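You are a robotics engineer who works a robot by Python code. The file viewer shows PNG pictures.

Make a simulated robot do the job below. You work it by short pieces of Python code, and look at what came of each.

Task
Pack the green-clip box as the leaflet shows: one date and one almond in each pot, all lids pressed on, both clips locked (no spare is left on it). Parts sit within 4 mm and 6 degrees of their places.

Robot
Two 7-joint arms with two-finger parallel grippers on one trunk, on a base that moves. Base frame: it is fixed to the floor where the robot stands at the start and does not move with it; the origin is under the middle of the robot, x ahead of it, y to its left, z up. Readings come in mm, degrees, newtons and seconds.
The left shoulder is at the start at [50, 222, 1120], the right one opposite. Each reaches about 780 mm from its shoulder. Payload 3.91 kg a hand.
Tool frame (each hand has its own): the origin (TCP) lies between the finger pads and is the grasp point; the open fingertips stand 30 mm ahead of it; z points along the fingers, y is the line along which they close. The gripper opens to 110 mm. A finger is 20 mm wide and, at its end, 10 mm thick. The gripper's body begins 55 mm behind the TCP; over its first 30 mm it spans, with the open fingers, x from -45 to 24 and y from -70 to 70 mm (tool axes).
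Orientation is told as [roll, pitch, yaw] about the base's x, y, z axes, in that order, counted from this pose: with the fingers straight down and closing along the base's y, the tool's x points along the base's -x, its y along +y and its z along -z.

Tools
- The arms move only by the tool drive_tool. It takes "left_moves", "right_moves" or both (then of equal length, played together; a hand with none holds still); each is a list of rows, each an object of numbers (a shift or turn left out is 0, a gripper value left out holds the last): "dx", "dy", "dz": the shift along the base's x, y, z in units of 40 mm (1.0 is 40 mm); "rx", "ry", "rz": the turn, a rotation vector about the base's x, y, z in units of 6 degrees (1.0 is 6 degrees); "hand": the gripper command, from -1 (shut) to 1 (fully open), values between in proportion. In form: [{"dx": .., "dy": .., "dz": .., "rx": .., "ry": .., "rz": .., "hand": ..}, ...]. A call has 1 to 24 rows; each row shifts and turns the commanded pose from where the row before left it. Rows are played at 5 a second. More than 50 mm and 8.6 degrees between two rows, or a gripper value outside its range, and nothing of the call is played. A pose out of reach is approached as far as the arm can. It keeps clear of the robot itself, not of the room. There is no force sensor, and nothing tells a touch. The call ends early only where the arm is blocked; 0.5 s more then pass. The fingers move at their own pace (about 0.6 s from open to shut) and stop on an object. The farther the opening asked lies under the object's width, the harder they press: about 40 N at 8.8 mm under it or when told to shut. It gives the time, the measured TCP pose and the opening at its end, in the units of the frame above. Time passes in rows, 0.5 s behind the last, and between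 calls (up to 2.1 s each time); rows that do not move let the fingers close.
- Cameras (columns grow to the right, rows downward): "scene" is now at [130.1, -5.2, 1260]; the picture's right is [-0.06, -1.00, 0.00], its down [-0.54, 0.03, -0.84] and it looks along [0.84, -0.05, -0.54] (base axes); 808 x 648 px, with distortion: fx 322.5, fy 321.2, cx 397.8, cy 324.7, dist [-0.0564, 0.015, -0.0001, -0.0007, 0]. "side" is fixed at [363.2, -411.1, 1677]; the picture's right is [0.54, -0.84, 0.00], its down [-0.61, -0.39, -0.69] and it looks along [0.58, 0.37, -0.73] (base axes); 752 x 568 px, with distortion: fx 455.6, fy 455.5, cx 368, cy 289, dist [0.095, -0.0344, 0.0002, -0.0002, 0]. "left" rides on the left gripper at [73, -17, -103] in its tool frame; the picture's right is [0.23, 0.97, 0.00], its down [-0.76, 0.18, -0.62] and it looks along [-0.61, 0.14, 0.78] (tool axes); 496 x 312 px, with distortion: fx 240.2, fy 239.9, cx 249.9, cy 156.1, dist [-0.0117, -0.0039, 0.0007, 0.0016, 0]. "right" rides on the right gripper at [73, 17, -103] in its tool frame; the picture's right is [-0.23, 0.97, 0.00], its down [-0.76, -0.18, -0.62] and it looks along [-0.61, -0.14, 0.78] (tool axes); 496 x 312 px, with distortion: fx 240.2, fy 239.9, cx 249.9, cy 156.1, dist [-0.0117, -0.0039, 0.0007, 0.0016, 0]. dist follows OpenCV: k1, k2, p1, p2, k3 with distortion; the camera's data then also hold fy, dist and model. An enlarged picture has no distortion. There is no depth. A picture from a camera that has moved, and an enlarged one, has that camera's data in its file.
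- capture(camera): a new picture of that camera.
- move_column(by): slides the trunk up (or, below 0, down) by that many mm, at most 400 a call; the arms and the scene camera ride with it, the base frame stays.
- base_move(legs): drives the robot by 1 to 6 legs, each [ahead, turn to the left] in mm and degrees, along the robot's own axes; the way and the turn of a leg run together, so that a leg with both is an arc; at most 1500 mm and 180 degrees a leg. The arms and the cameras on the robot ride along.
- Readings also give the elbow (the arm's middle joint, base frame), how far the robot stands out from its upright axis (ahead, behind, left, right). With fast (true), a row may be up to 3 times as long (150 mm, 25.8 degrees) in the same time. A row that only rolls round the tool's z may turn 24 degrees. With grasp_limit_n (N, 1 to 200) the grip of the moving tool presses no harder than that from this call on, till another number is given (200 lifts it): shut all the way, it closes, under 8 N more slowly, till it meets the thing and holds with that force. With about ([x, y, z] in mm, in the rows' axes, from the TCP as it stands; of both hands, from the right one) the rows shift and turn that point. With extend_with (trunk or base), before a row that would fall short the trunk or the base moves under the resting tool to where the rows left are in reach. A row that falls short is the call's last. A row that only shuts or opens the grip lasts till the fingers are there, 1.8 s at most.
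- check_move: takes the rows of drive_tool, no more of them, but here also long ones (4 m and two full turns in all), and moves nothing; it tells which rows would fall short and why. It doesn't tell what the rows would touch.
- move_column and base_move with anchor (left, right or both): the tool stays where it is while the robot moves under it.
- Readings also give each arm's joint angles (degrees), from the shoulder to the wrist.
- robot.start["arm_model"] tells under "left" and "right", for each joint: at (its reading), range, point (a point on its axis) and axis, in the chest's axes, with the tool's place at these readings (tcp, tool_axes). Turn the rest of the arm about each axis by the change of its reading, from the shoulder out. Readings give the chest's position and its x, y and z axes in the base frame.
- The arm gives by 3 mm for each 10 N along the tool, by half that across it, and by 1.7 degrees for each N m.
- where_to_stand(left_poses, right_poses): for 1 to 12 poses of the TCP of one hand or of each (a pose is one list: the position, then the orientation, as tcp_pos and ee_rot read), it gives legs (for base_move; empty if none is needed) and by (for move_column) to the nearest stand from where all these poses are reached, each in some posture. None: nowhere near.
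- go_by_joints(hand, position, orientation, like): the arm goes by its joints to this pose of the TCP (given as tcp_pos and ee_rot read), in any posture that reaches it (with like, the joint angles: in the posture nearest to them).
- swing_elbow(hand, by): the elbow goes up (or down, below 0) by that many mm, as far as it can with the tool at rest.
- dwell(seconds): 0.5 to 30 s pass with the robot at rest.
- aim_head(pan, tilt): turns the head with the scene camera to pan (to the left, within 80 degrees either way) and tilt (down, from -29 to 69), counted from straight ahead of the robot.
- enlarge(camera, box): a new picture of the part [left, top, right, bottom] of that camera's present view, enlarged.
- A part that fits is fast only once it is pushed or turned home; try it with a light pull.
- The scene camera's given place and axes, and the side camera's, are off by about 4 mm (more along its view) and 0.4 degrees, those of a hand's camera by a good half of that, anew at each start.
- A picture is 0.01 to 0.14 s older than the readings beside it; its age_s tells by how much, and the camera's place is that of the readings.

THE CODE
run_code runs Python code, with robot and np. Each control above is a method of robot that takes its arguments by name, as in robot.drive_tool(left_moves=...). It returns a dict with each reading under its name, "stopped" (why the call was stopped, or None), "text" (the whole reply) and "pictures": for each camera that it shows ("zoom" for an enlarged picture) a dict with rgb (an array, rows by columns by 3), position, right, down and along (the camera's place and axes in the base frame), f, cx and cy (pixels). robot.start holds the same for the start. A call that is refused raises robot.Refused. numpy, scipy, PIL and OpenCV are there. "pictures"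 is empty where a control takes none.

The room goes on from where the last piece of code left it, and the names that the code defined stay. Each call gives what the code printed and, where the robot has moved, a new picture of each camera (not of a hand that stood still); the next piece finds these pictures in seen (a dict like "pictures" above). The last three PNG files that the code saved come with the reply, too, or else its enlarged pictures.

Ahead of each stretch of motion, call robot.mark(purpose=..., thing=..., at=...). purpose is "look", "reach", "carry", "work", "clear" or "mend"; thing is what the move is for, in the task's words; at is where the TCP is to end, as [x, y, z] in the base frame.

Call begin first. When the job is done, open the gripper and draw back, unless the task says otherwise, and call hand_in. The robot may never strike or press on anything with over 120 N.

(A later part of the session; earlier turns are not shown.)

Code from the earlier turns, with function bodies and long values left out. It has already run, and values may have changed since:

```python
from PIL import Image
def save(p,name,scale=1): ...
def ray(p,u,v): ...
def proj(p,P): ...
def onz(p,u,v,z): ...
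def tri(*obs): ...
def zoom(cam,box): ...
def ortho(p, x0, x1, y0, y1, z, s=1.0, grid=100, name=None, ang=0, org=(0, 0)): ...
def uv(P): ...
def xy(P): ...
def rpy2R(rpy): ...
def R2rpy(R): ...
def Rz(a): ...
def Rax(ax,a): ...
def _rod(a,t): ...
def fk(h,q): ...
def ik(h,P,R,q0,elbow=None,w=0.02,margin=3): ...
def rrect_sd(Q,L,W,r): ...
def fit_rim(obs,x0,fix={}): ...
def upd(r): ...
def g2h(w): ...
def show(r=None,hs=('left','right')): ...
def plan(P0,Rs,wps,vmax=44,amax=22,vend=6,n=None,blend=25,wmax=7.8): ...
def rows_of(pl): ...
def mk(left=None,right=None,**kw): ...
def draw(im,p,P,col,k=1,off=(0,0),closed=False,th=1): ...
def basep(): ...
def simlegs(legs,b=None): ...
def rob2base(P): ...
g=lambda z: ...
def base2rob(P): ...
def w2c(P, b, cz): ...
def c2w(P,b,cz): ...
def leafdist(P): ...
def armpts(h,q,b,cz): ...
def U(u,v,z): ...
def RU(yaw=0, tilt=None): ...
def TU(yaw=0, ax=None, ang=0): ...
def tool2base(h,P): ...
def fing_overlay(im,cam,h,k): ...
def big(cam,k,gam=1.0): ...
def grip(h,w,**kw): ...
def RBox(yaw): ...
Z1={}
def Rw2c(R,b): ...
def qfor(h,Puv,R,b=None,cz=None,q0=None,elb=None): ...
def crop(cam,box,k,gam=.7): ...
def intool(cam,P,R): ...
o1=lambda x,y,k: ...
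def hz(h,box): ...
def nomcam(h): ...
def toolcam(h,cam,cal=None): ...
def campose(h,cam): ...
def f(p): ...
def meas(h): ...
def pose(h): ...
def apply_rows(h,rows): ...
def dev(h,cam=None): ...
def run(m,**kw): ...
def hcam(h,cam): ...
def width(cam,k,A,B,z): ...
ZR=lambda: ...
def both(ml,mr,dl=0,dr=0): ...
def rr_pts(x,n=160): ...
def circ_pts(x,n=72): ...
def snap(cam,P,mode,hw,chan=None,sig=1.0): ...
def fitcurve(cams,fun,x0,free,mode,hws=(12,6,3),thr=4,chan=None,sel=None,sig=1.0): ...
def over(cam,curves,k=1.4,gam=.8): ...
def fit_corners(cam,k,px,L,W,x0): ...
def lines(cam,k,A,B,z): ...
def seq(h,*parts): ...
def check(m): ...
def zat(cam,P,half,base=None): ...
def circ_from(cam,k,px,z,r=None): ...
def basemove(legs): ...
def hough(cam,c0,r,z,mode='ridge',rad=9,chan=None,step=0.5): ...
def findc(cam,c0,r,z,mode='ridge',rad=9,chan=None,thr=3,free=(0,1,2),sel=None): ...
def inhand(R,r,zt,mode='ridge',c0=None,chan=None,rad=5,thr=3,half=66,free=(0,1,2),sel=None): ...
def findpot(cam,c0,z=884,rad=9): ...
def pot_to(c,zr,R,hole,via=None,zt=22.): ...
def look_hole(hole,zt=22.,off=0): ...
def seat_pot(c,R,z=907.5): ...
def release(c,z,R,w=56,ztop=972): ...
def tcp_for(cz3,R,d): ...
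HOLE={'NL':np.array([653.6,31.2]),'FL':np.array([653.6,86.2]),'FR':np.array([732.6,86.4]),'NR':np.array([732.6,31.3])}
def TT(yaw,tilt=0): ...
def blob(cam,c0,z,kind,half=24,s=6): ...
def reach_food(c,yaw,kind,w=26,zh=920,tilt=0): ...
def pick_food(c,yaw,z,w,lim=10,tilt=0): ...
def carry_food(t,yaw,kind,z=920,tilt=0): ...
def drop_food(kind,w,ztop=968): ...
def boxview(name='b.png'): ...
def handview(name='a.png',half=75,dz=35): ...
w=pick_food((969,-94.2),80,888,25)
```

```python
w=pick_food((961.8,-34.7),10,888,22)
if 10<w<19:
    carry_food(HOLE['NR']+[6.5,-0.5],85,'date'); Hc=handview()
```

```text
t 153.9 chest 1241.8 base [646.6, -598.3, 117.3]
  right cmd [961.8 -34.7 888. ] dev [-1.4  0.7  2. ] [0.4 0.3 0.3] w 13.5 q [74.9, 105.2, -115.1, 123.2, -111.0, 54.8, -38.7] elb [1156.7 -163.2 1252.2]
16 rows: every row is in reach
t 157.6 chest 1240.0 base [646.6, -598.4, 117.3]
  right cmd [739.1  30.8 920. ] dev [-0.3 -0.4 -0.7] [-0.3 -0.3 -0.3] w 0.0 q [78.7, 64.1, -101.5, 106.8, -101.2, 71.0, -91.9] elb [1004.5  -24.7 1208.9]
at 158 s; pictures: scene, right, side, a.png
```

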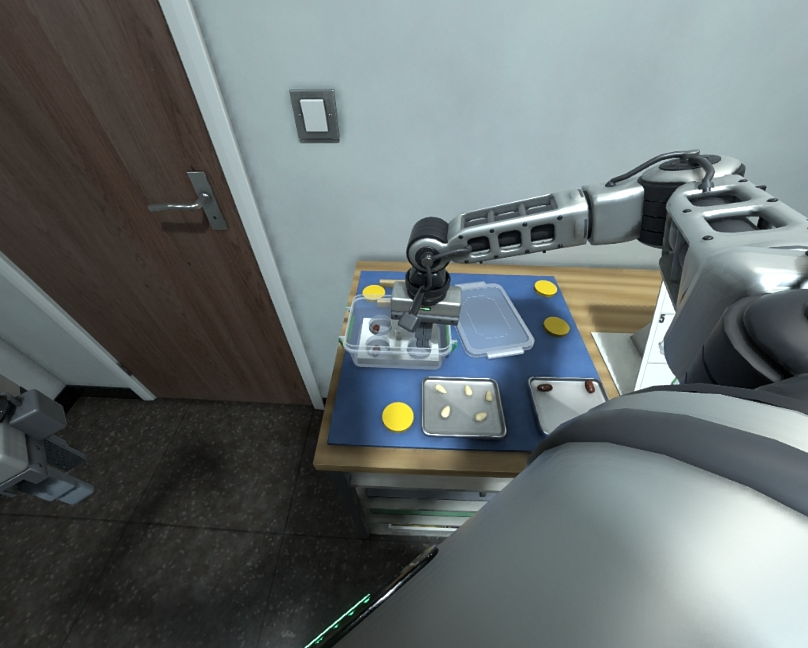

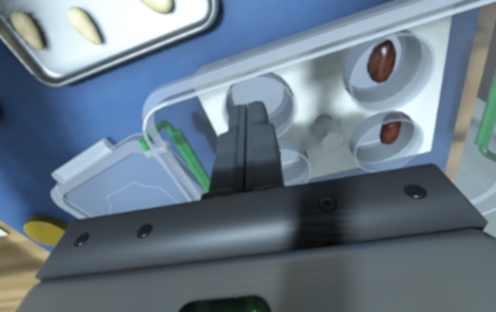

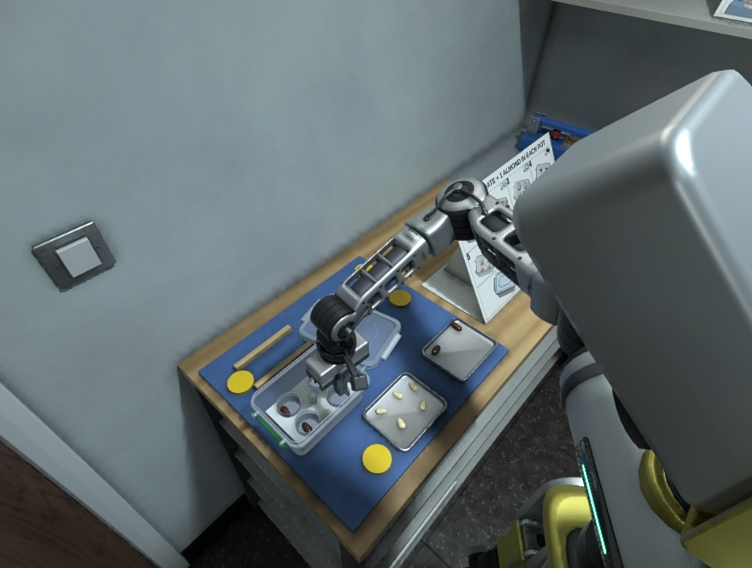

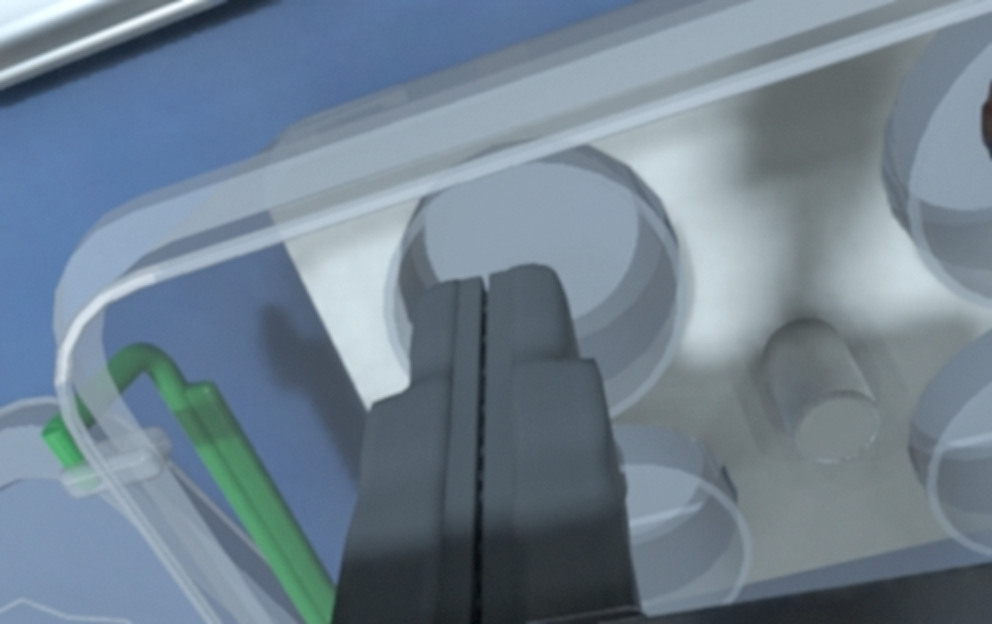

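```python
cC=robot.capture(camera='scene')['pictures']['scene']
zDt=zat('scene',U(990,-50,860),54,cC); zS=zat('side',U(1000,-60,860),48)
a=ortho(zDt,925,1095,-130,10,858,5,grid=10,ang=-10.5); b_=ortho(zS,925,1095,-138,2,858,5,grid=10,ang=-10.5)
Image.fromarray(np.hstack([a,b_])).save('b.png'); Image.fromarray(big(zDt,1.4,.8)).save('a.png')
print(blob(zDt,(966,-32),858,'date')[:3],blob(Z1['dates'],(966,-32),858,'date')[:3],blob(zDt,(1050,-28),858,'date')[:3],blob(Z1['dates'],(1050,-28),858,'date')[:3])
```

```text
(array([966.8, -35.5]), np.float64(22.508030465651274), array([31.3, 18. ])) (array([967.4, -32.5]), np.float64(18.40201410950567), array([30., 16.])) (array([1053.1,  -28.5]), np.float64(79.61680237174608), array([30.8, 16.1])) (array([1052.7,  -27.4]), np.float64(78.68992209999357), array([30.8, 15.7]))
at 158 s; pictures: b.png, a.png
```

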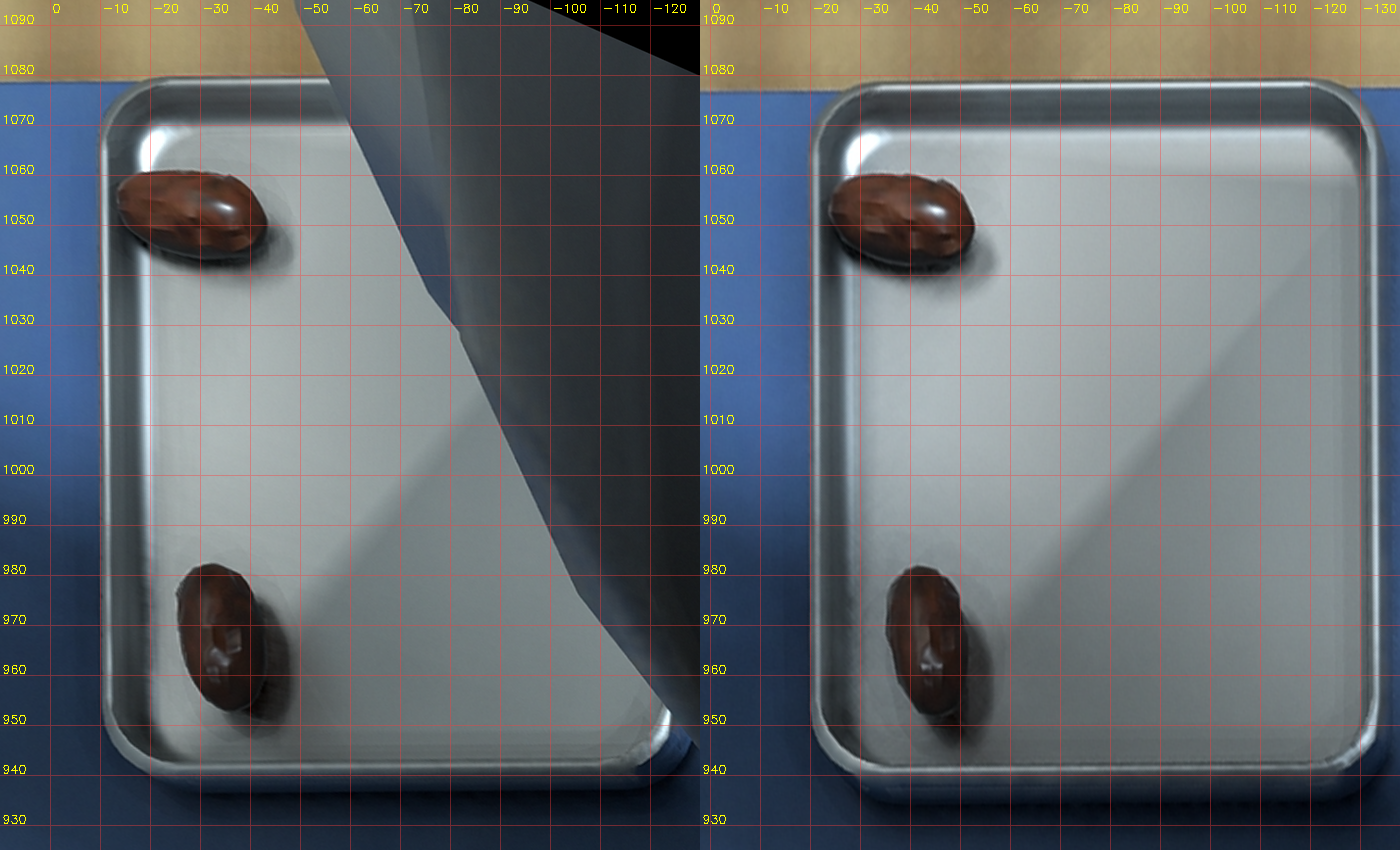

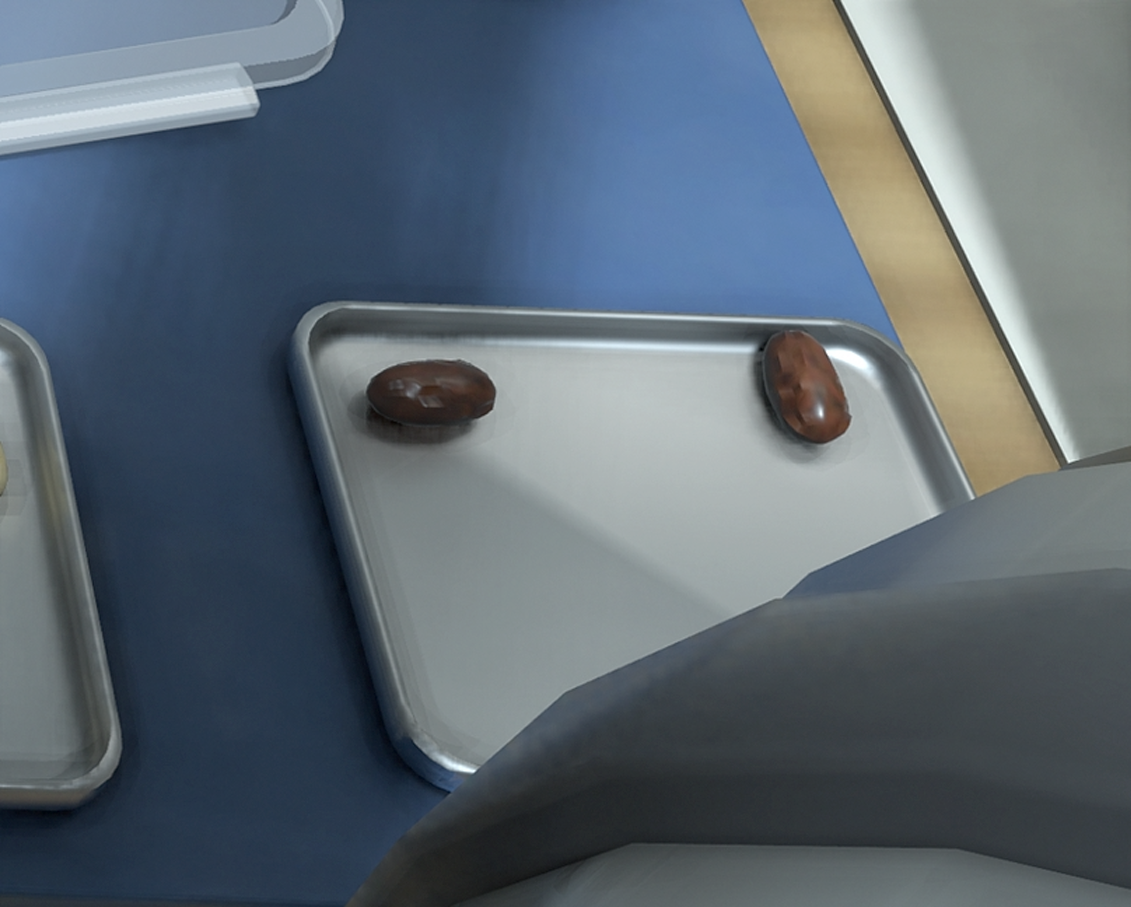

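```python
robot.mark(purpose='mend',thing='date',at=U(962.5,-37.5,887).tolist())
P=uv(pose('right')[0])
m=mk(right=[(U(P[0],P[1],972),TT(80),24),(U(935,-30,968),TT(0),24),(U(962.5,-37.5,925),TT(0),24),(U(962.5,-37.5,904),TT(0),24,12)],blend=28); ck=check(m)
if 'every row' in ck['text']:
    run(m); Hc=zat('right',U(962,-34,861),60); b=blob(Hc,(962,-34),860,'date'); print(b[:3])
    o=ortho(Hc,925,1000,-65,5,861,10,grid=5,ang=-10.5); o=np.clip(255*(o/255)**.6,0,255).astype(np.uint8); Image.fromarray(o).save('a.png')
    Image.fromarray(big(zat('scene',U(965,-35,865),54),1.3,.8)).save('b.png')
```

```text
16 rows: every row is in reach
t 161.2 chest 1243.5 base [646.6, -598.4, 117.3]
  right cmd [962.5 -37.5 904. ] dev [ 1.1 -1.1 -0.5] [0.  0.1 0. ] w 24.0 q [73.9, 107.2, -112.0, 125.0, -109.3, 57.0, -29.7] elb [1158.  -170.6 1254. ]
(array([964.8, -36.5]), np.float64(3.2792129608010328), array([28.1, 13.5]))
at 161 s; pictures: scene, right, side, a.png, b.png
```

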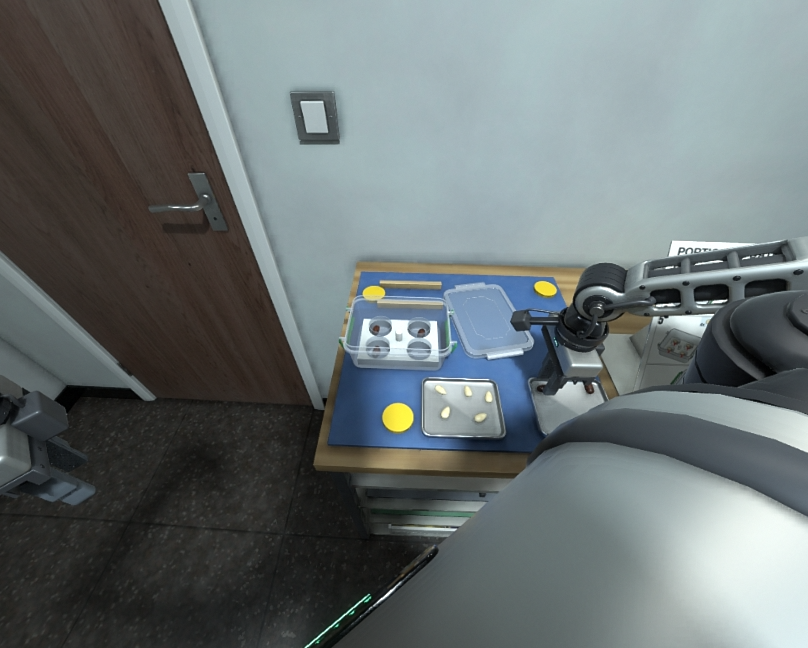

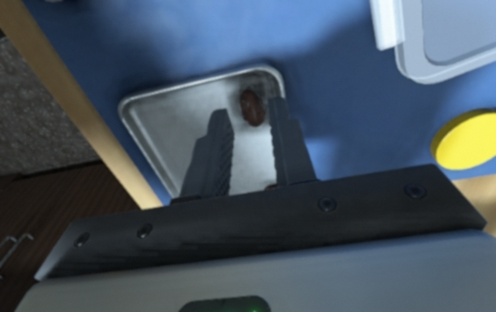

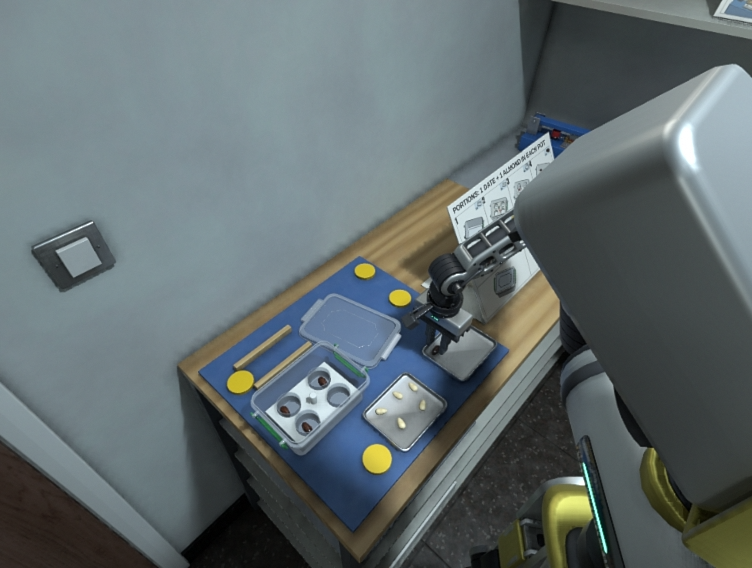

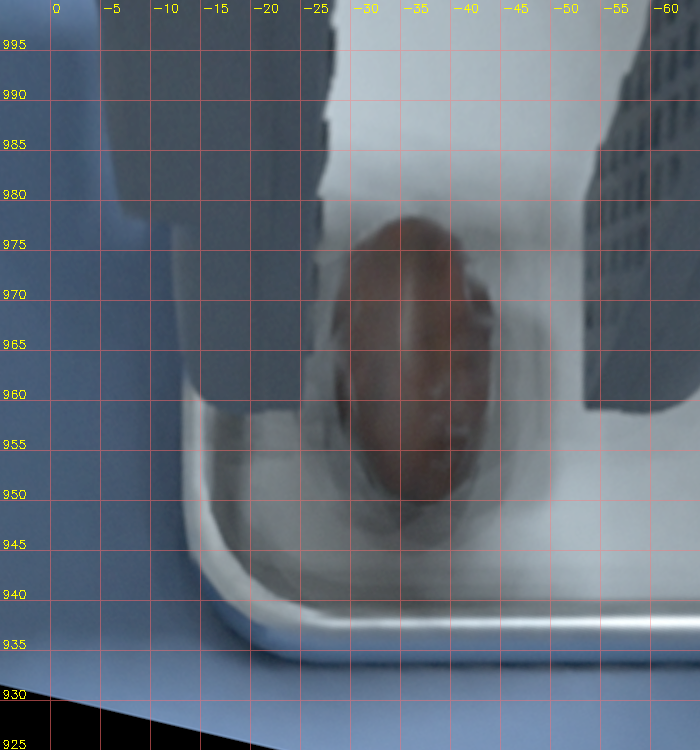

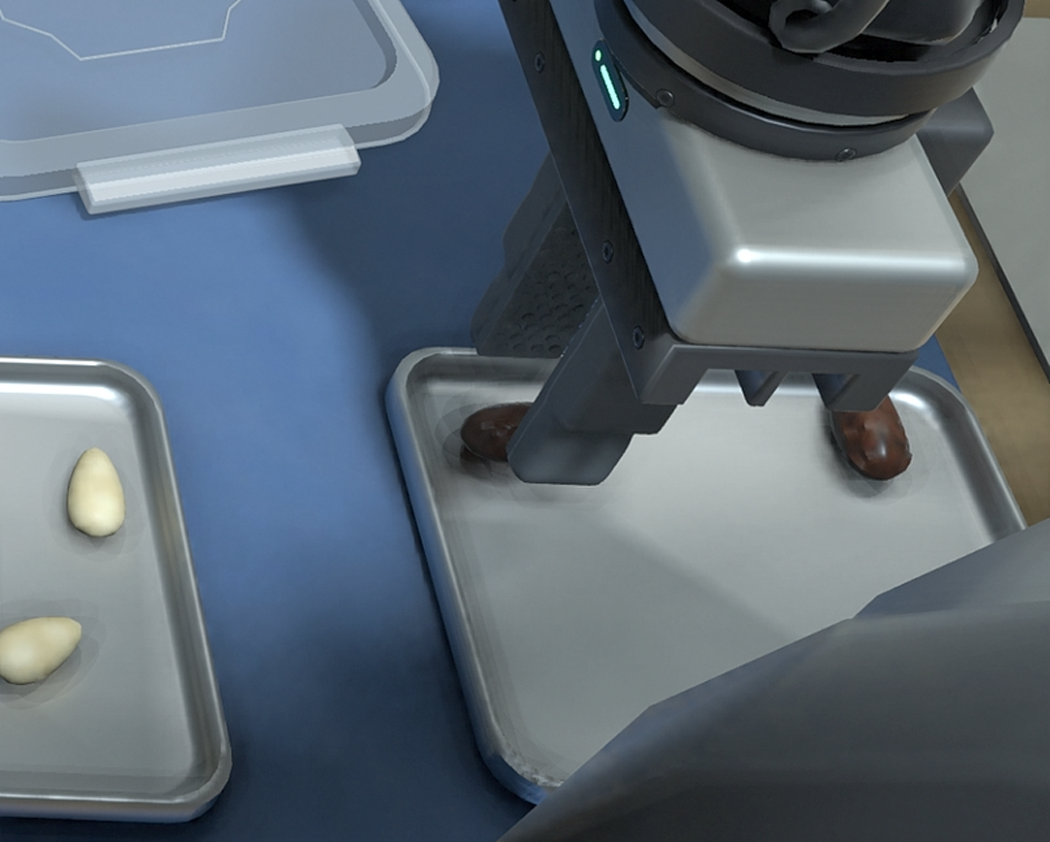

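```python
m=seq('right',[(U(964.6,-40.5,898),TT(0),24,5),(U(964.6,-40.5,886.8),TT(0),24,6),dict(vend=3)],('hand',0)); r=run(m,grasp_limit_n=10)
Hc=handview(half=55,dz=28); print(dev('right',robot.capture(camera='right')['pictures']['right']))
```

```text
t 163.3 chest 1243.5 base [646.6, -598.4, 117.3]
  right cmd [964.6 -40.5 886.8] dev [ 0.5 -3.  -0.7] [-0.   0.1 -0. ] w 14.1 q [72.4, 105.5, -114.6, 123.6, -111.7, 53.4, -28.0] elb [1154.6 -164.  1256.2]
(array([-0.1, -1.4, -0.5]), array([-0.1,  0.2,  0.2]))
at 163 s; pictures: scene, right, side, a.png
```

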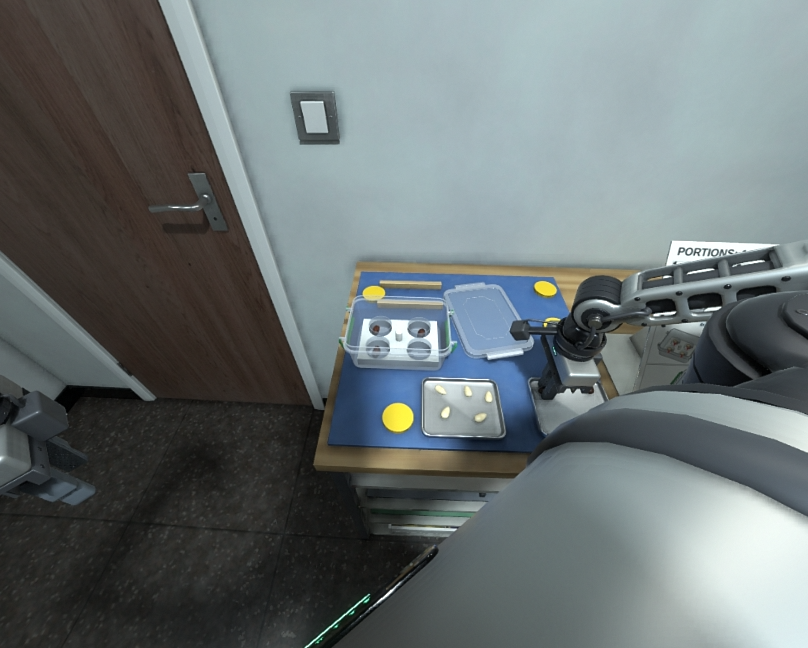

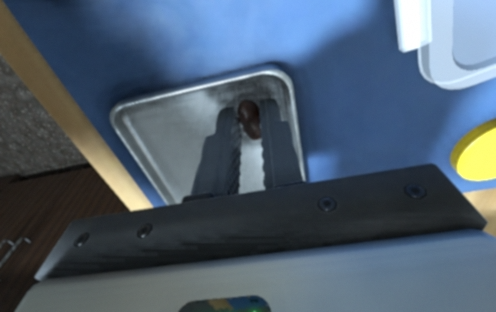

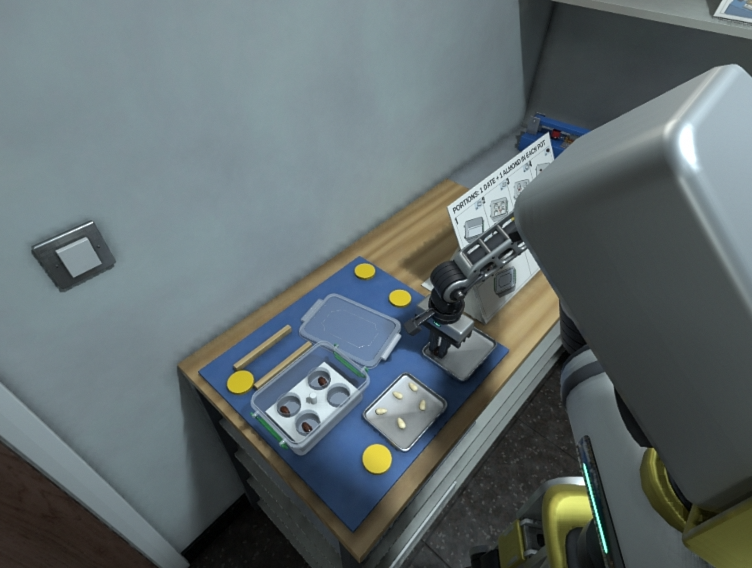

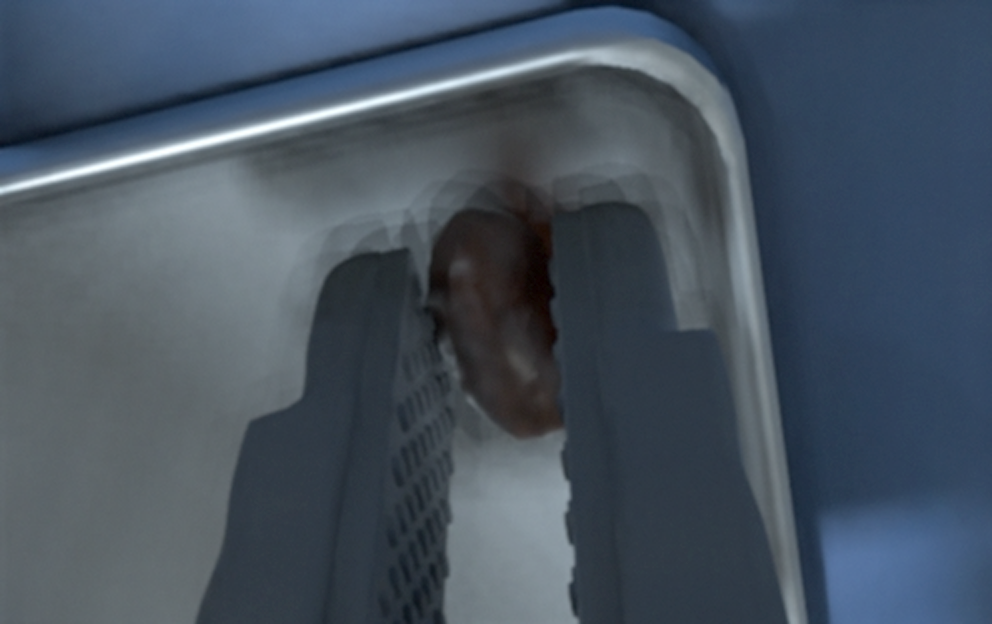

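```python
r=carry_food(HOLE['NR']+[6.5,-0.5],80,'date'); Hc=handview()
cC=robot.capture(camera='scene')['pictures']['scene']; zAl=zat('scene',U(815,-70,855),54,cC)
for c in [(775,-43),(827,-45),(863,-55),(843,-96),(784,-89)]: print(blob(zAl,c,854.5,'almond',half=19)[:3])
```

```text
17 rows: every row is in reach
t 167.2 chest 1240.9 base [646.6, -598.4, 117.3]
  right cmd [739.1  30.8 920. ] dev [ 1.3 -2.8  0.9] [0.2 0.1 0. ] w 14.0 q [78.2, 64.5, -100.7, 107.5, -101.9, 71.2, -86.7] elb [1009.5  -23.  1206.8]
(array([777.5, -42.8]), np.float64(135.73986122267598), array([24.1, 14.8]))
(array([827.2, -44.4]), np.float64(96.74919440188525), array([24.5, 14. ]))
(array([863.3, -54.6]), np.float64(80.24823413060103), array([25. , 13.7]))
(array([843.7, -94.9]), np.float64(32.29199938225449), array([24.1, 14.3]))
(array([784.5, -88.9]), np.float64(63.2546878528753), array([25.2, 13.9]))
at 167 s; pictures: scene, right, side, a.png
```

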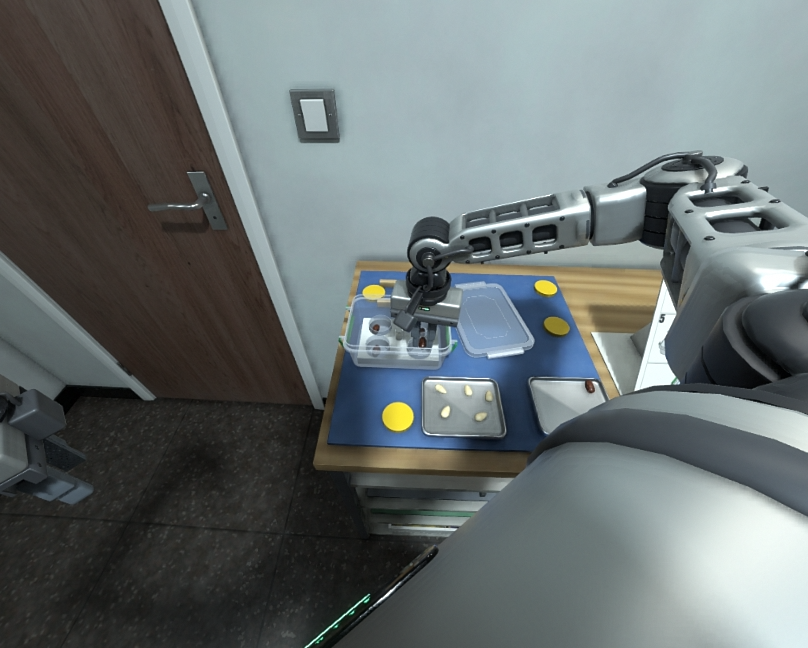

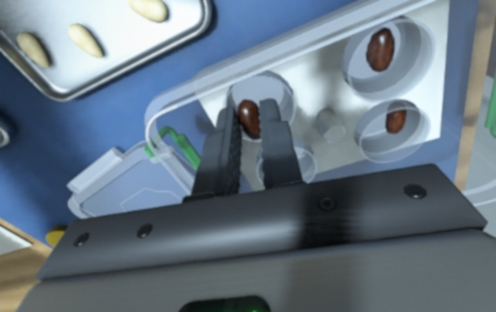

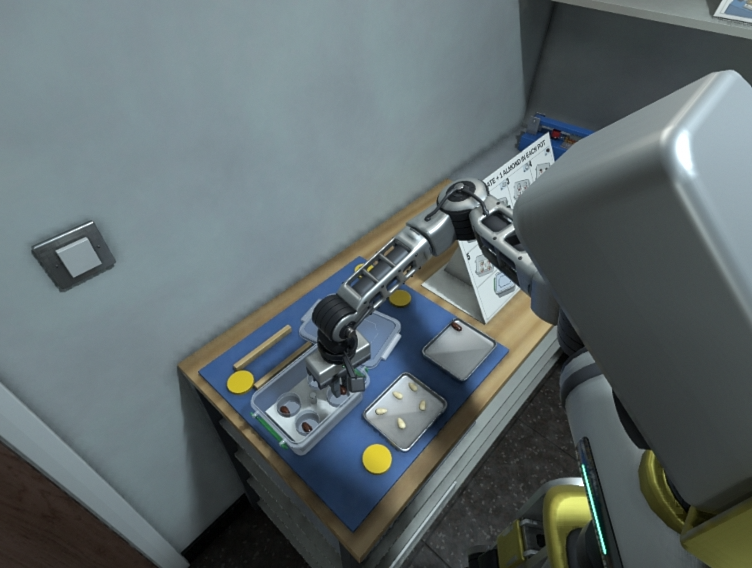

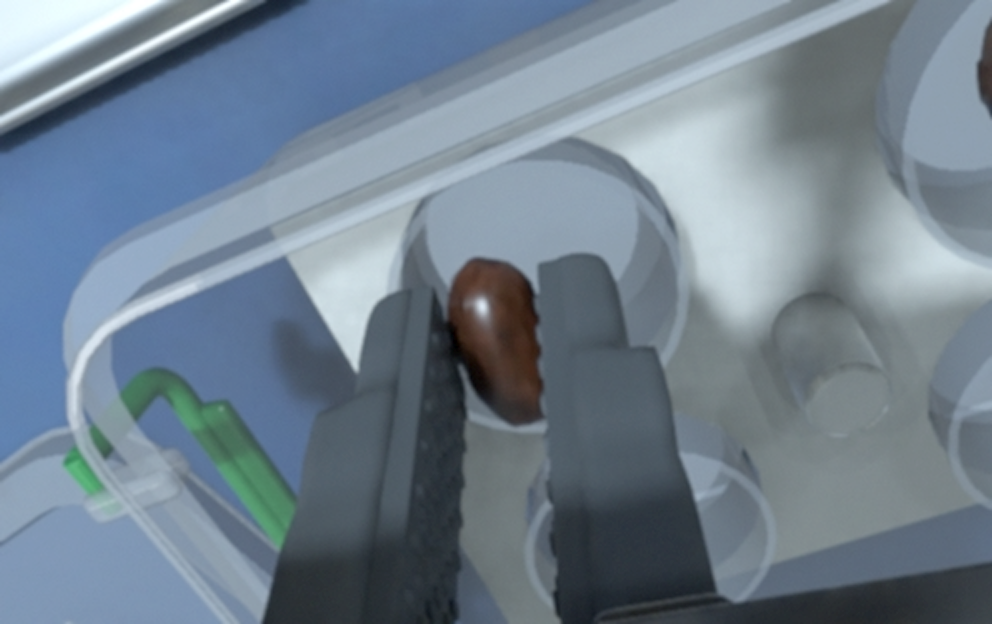

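```python
drop_food('date',24)
b=reach_food((823,-46.5),95,'almond',w=24,zh=910); boxview()
```

```text
t 168.6 chest 1240.9 base [646.6, -598.4, 117.3]
  right cmd [739.1  30.8 968. ] dev [-0.1 -2.9  1.1] [0.2 0.1 0. ] w 24.1 q [82.8, 66.8, -97.3, 111.0, -97.9, 77.9, -87.0] elb [1014.1  -24.6 1221.3]
7 rows: every row is in reach
t 170.4 chest 1240.9 base [646.6, -598.4, 117.3]
  right cmd [823.  -46.5 910. ] dev [ 1.7 -2.   1.4] [ 0.2 -0.2  0.1] w 24.1 q [72.2, 82.3, -103.6, 128.5, -112.6, 67.8, -96.2] elb [1084.8  -72.7 1219.4]
almond (array([822.3, -48. ]), np.float64(98.70111117469047), array([23.3, 13.1]))
at 170 s; pictures: scene, right, side, a.png, b.png
```

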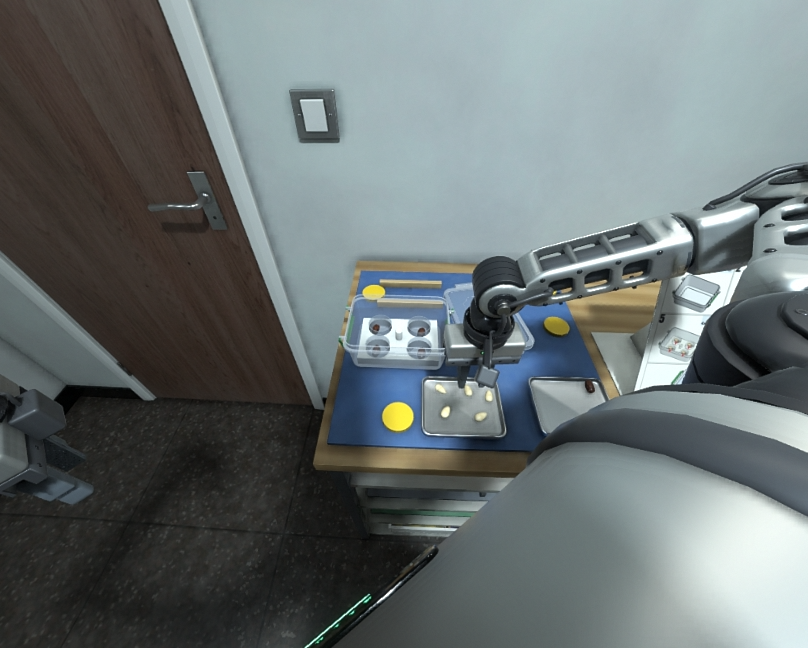

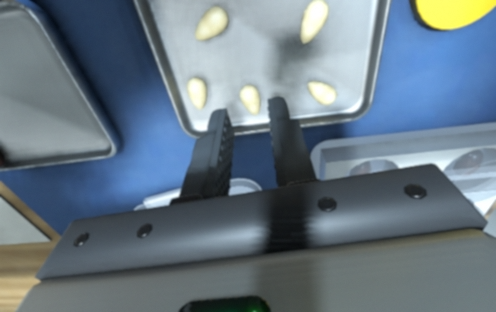

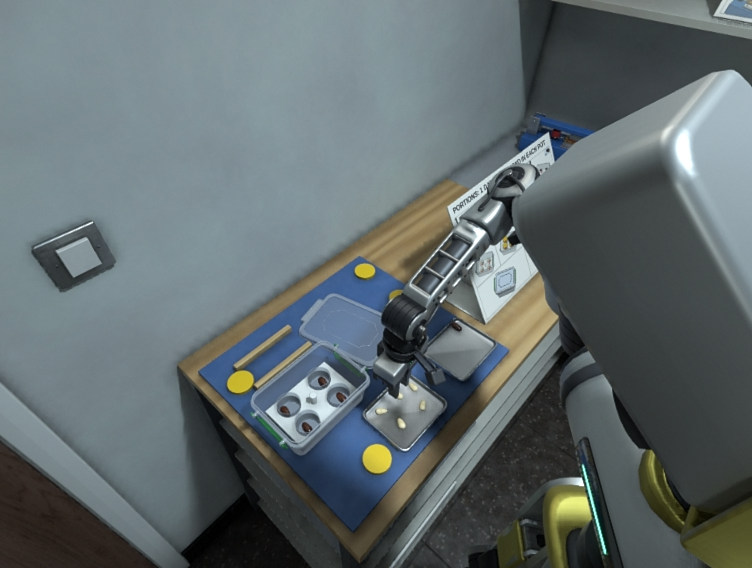

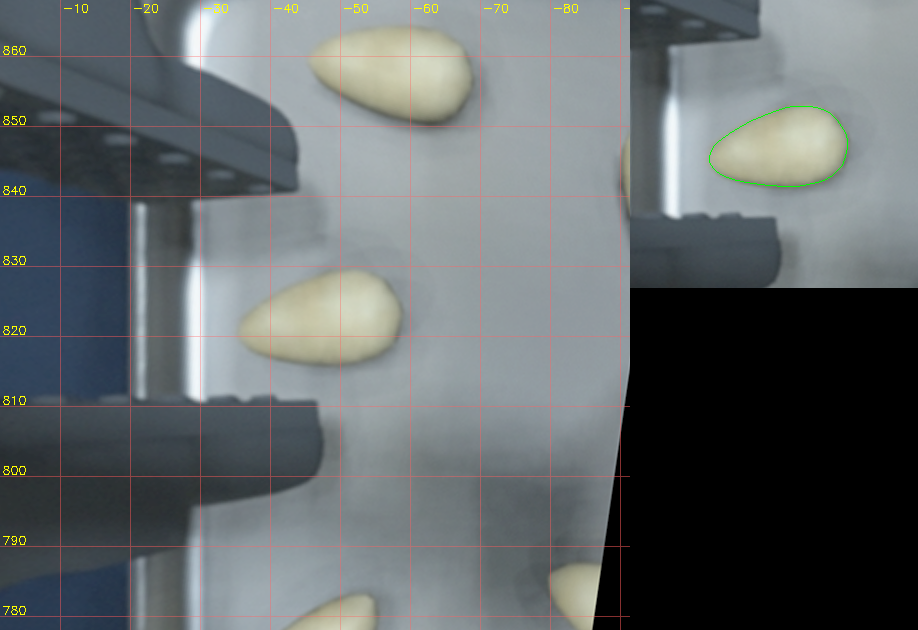

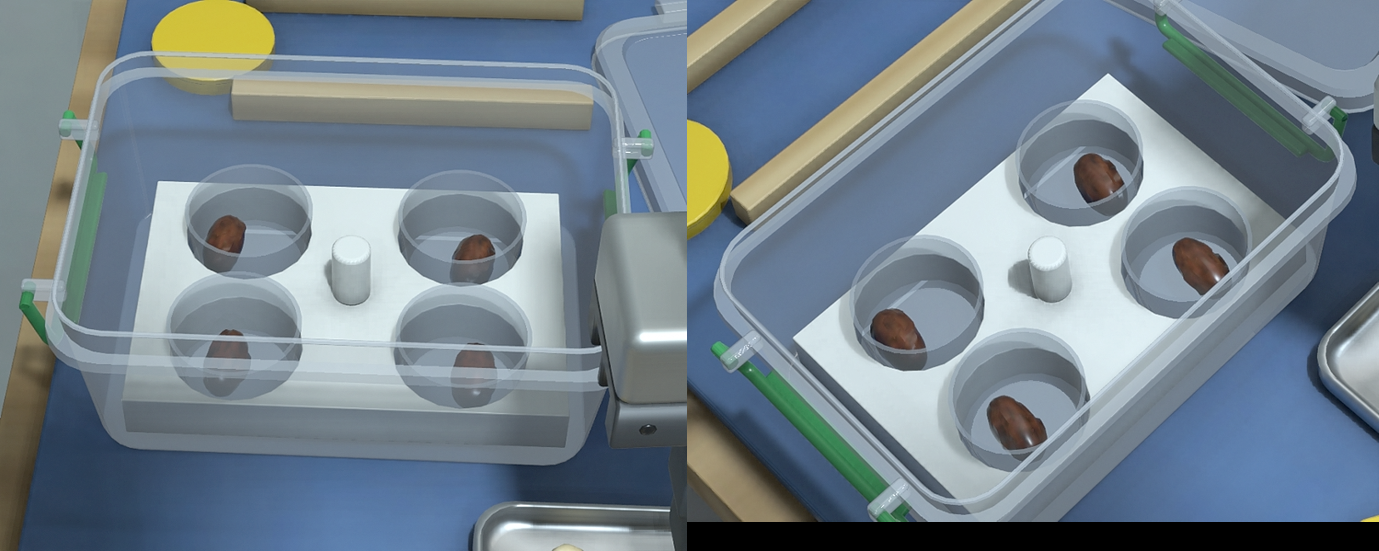

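```python
def carry_food(t,yaw,kind,z=920,tilt=0,lean=0):
    P=uv(pose('right')[0]); R0_=pose('right')[1]; R=TT(yaw,tilt); robot.mark(purpose='carry',thing=kind,at=U(*t,z).tolist())
    m=mk(right=[(U(*P[:2],P[2]+18),R0_,None,22),(U(*P[:2],980),None,None),(U(*t,980),R,None),(U(*t,z),R,None,26)],blend=22); ck=check(m)
    assert 'every row' in ck['text']; return run(m)
w=pick_food((822.4,-48.5),98,884.3,23)
Hc=handview(half=55,dz=28)
```

```text
t 172.8 chest 1242.4 base [646.6, -598.4, 117.3]
  right cmd [822.4 -48.5 884.3] dev [ 0.  -1.7 -1. ] [ 0.2 -0.2 -0.1] w 12.0 q [71.4, 79.0, -108.6, 125.5, -116.5, 63.2, -96.5] elb [1075.1  -62.2 1211.5]
at 173 s; pictures: scene, right, side, a.png
```

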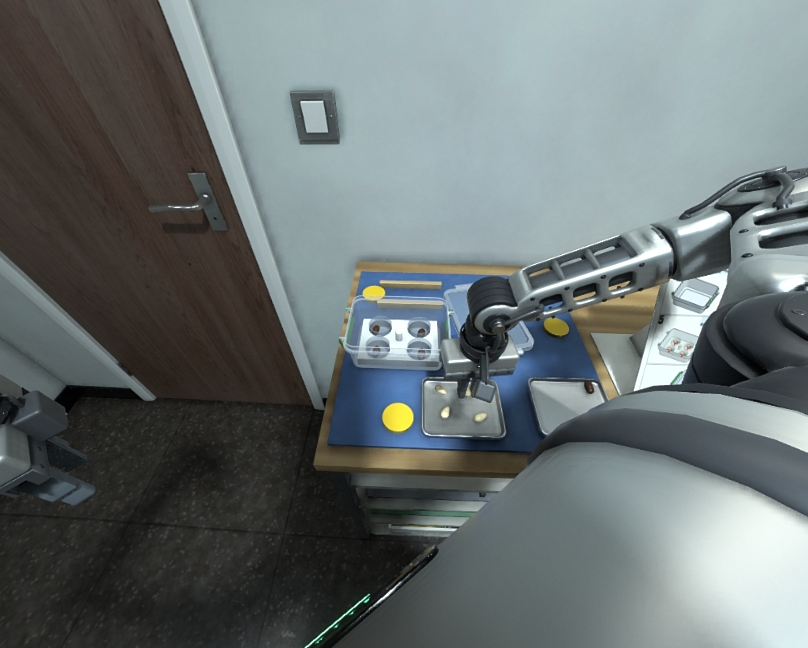

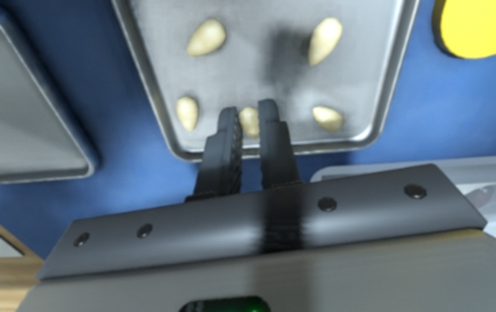

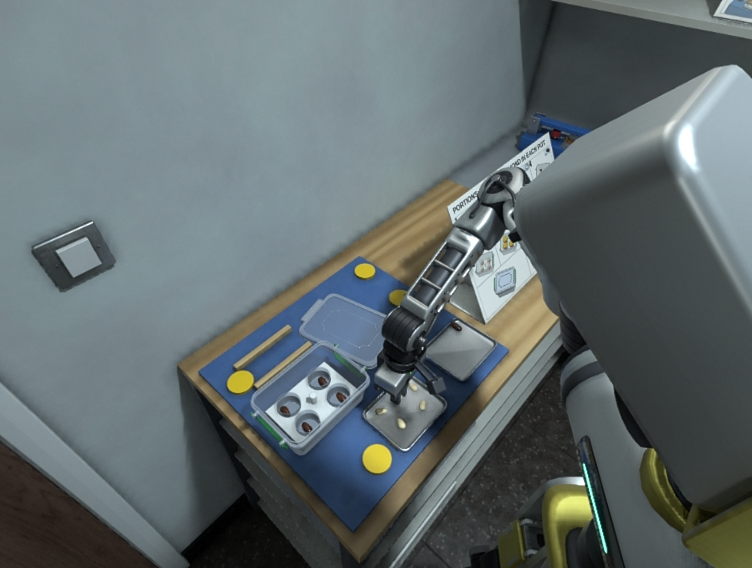

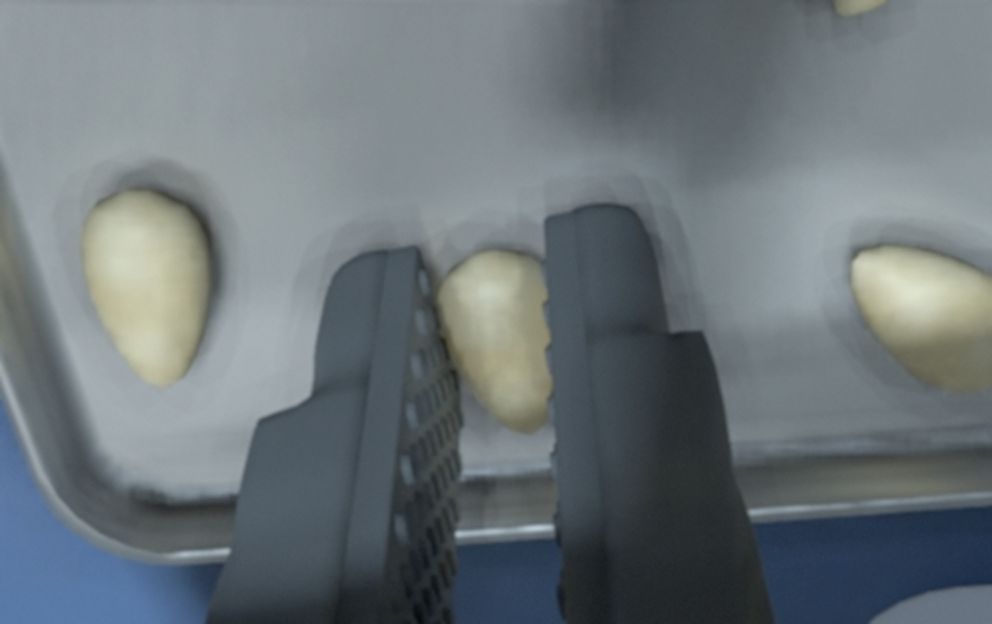

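```python
r=carry_food(HOLE['NR']+[-7.5,-2],90,'almond',z=919); Hc=handview()
```

```text
10 rows: every row is in reach
t 175.2 chest 1242.3 base [646.6, -598.4, 117.3]
  right cmd [725.1  29.3 919. ] dev [-1.4 -1.2 -1.4] [-0.  -0.1 -0.1] w 12.0 q [76.6, 61.2, -99.1, 105.4, -102.3, 72.0, -95.4] elb [ 993.   -19.1 1201.1]
at 175 s; pictures: scene, right, side, a.png
```

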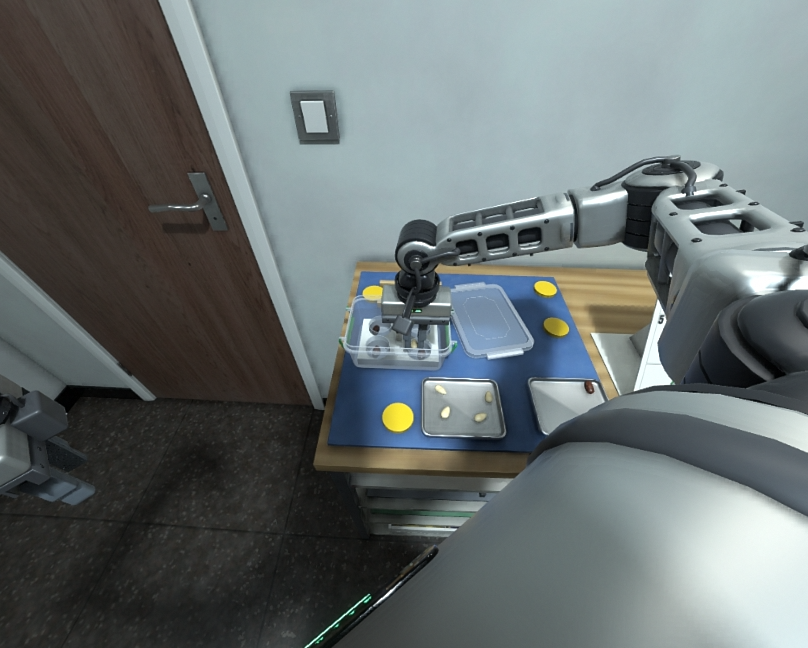

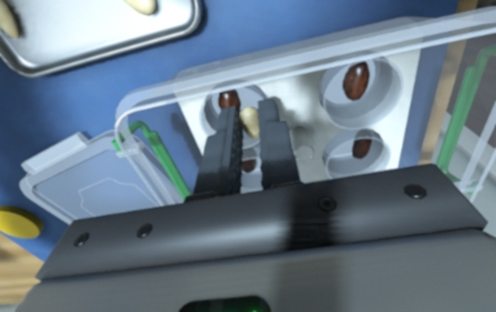

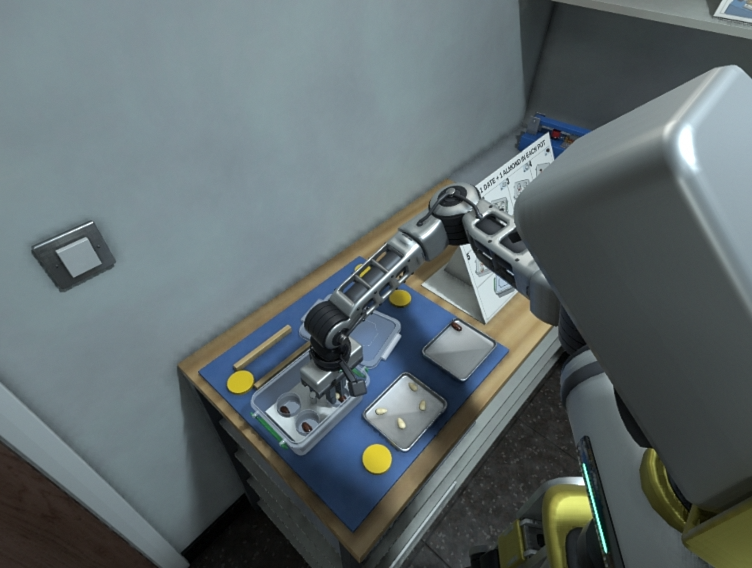

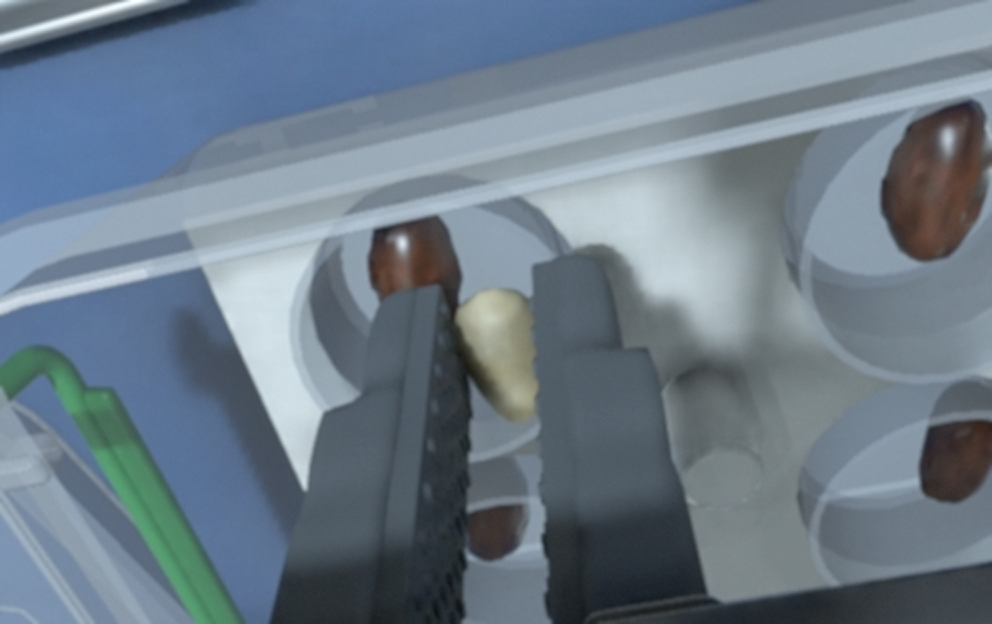

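```python
def reach_food(c,yaw,kind,w=24,zh=910,tilt=0):
    R=TT(yaw,tilt); robot.mark(purpose='reach',thing=kind,at=U(*c,884.3).tolist())
    m=mk(right=[(U(*c,968),R,w),(U(*c,zh),R,w,24)],blend=22); ck=check(m)
    assert 'every row' in ck['text']; run(m)
    z=857.5; Hc=zat('right',U(*c,z),70); b=blob(Hc,c,z,kind); print(kind,b[:3])
    o=ortho(Hc,c[0]-45,c[0]+45,c[1]-45,c[1]+45,z,7,grid=10,ang=-10.5); o=np.clip(255*(o/255)**.7,0,255).astype(np.uint8)
    Image.fromarray(np.hstack([o,np.pad(b[3],((0,o.shape[0]-b[3].shape[0]),(0,0),(0,0)))])).save('a.png'); return b
drop_food('almond',23)
b=reach_food((780,-91.5),64,'almond',w=23); boxview()
```

```text
t 176.8 chest 1242.3 base [646.6, -598.4, 117.3]
  right cmd [725.1  29.3 968. ] dev [ 1.2 -1.9  0.1] [ 0.1 -0.  -0.1] w 23.1 q [81.4, 64.0, -95.8, 109.4, -98.3, 78.5, -95.8] elb [1004.9  -18.9 1216.9]
8 rows: every row is in reach
t 178.7 chest 1242.7 base [646.6, -598.4, 117.3]
  right cmd [780.  -91.5 910. ] dev [ 0.2 -1.5  0. ] [-0.1  0.   0.1] w 23.1 q [71.4, 72.3, -104.7, 133.1, -117.3, 70.9, -50.1] elb [1046.8  -45.4 1203.1]
almond (array([780.1, -91.3]), np.float64(62.316242864416985), array([23.8, 13.3]))
at 179 s; pictures: scene, right, side, a.png, b.png
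```

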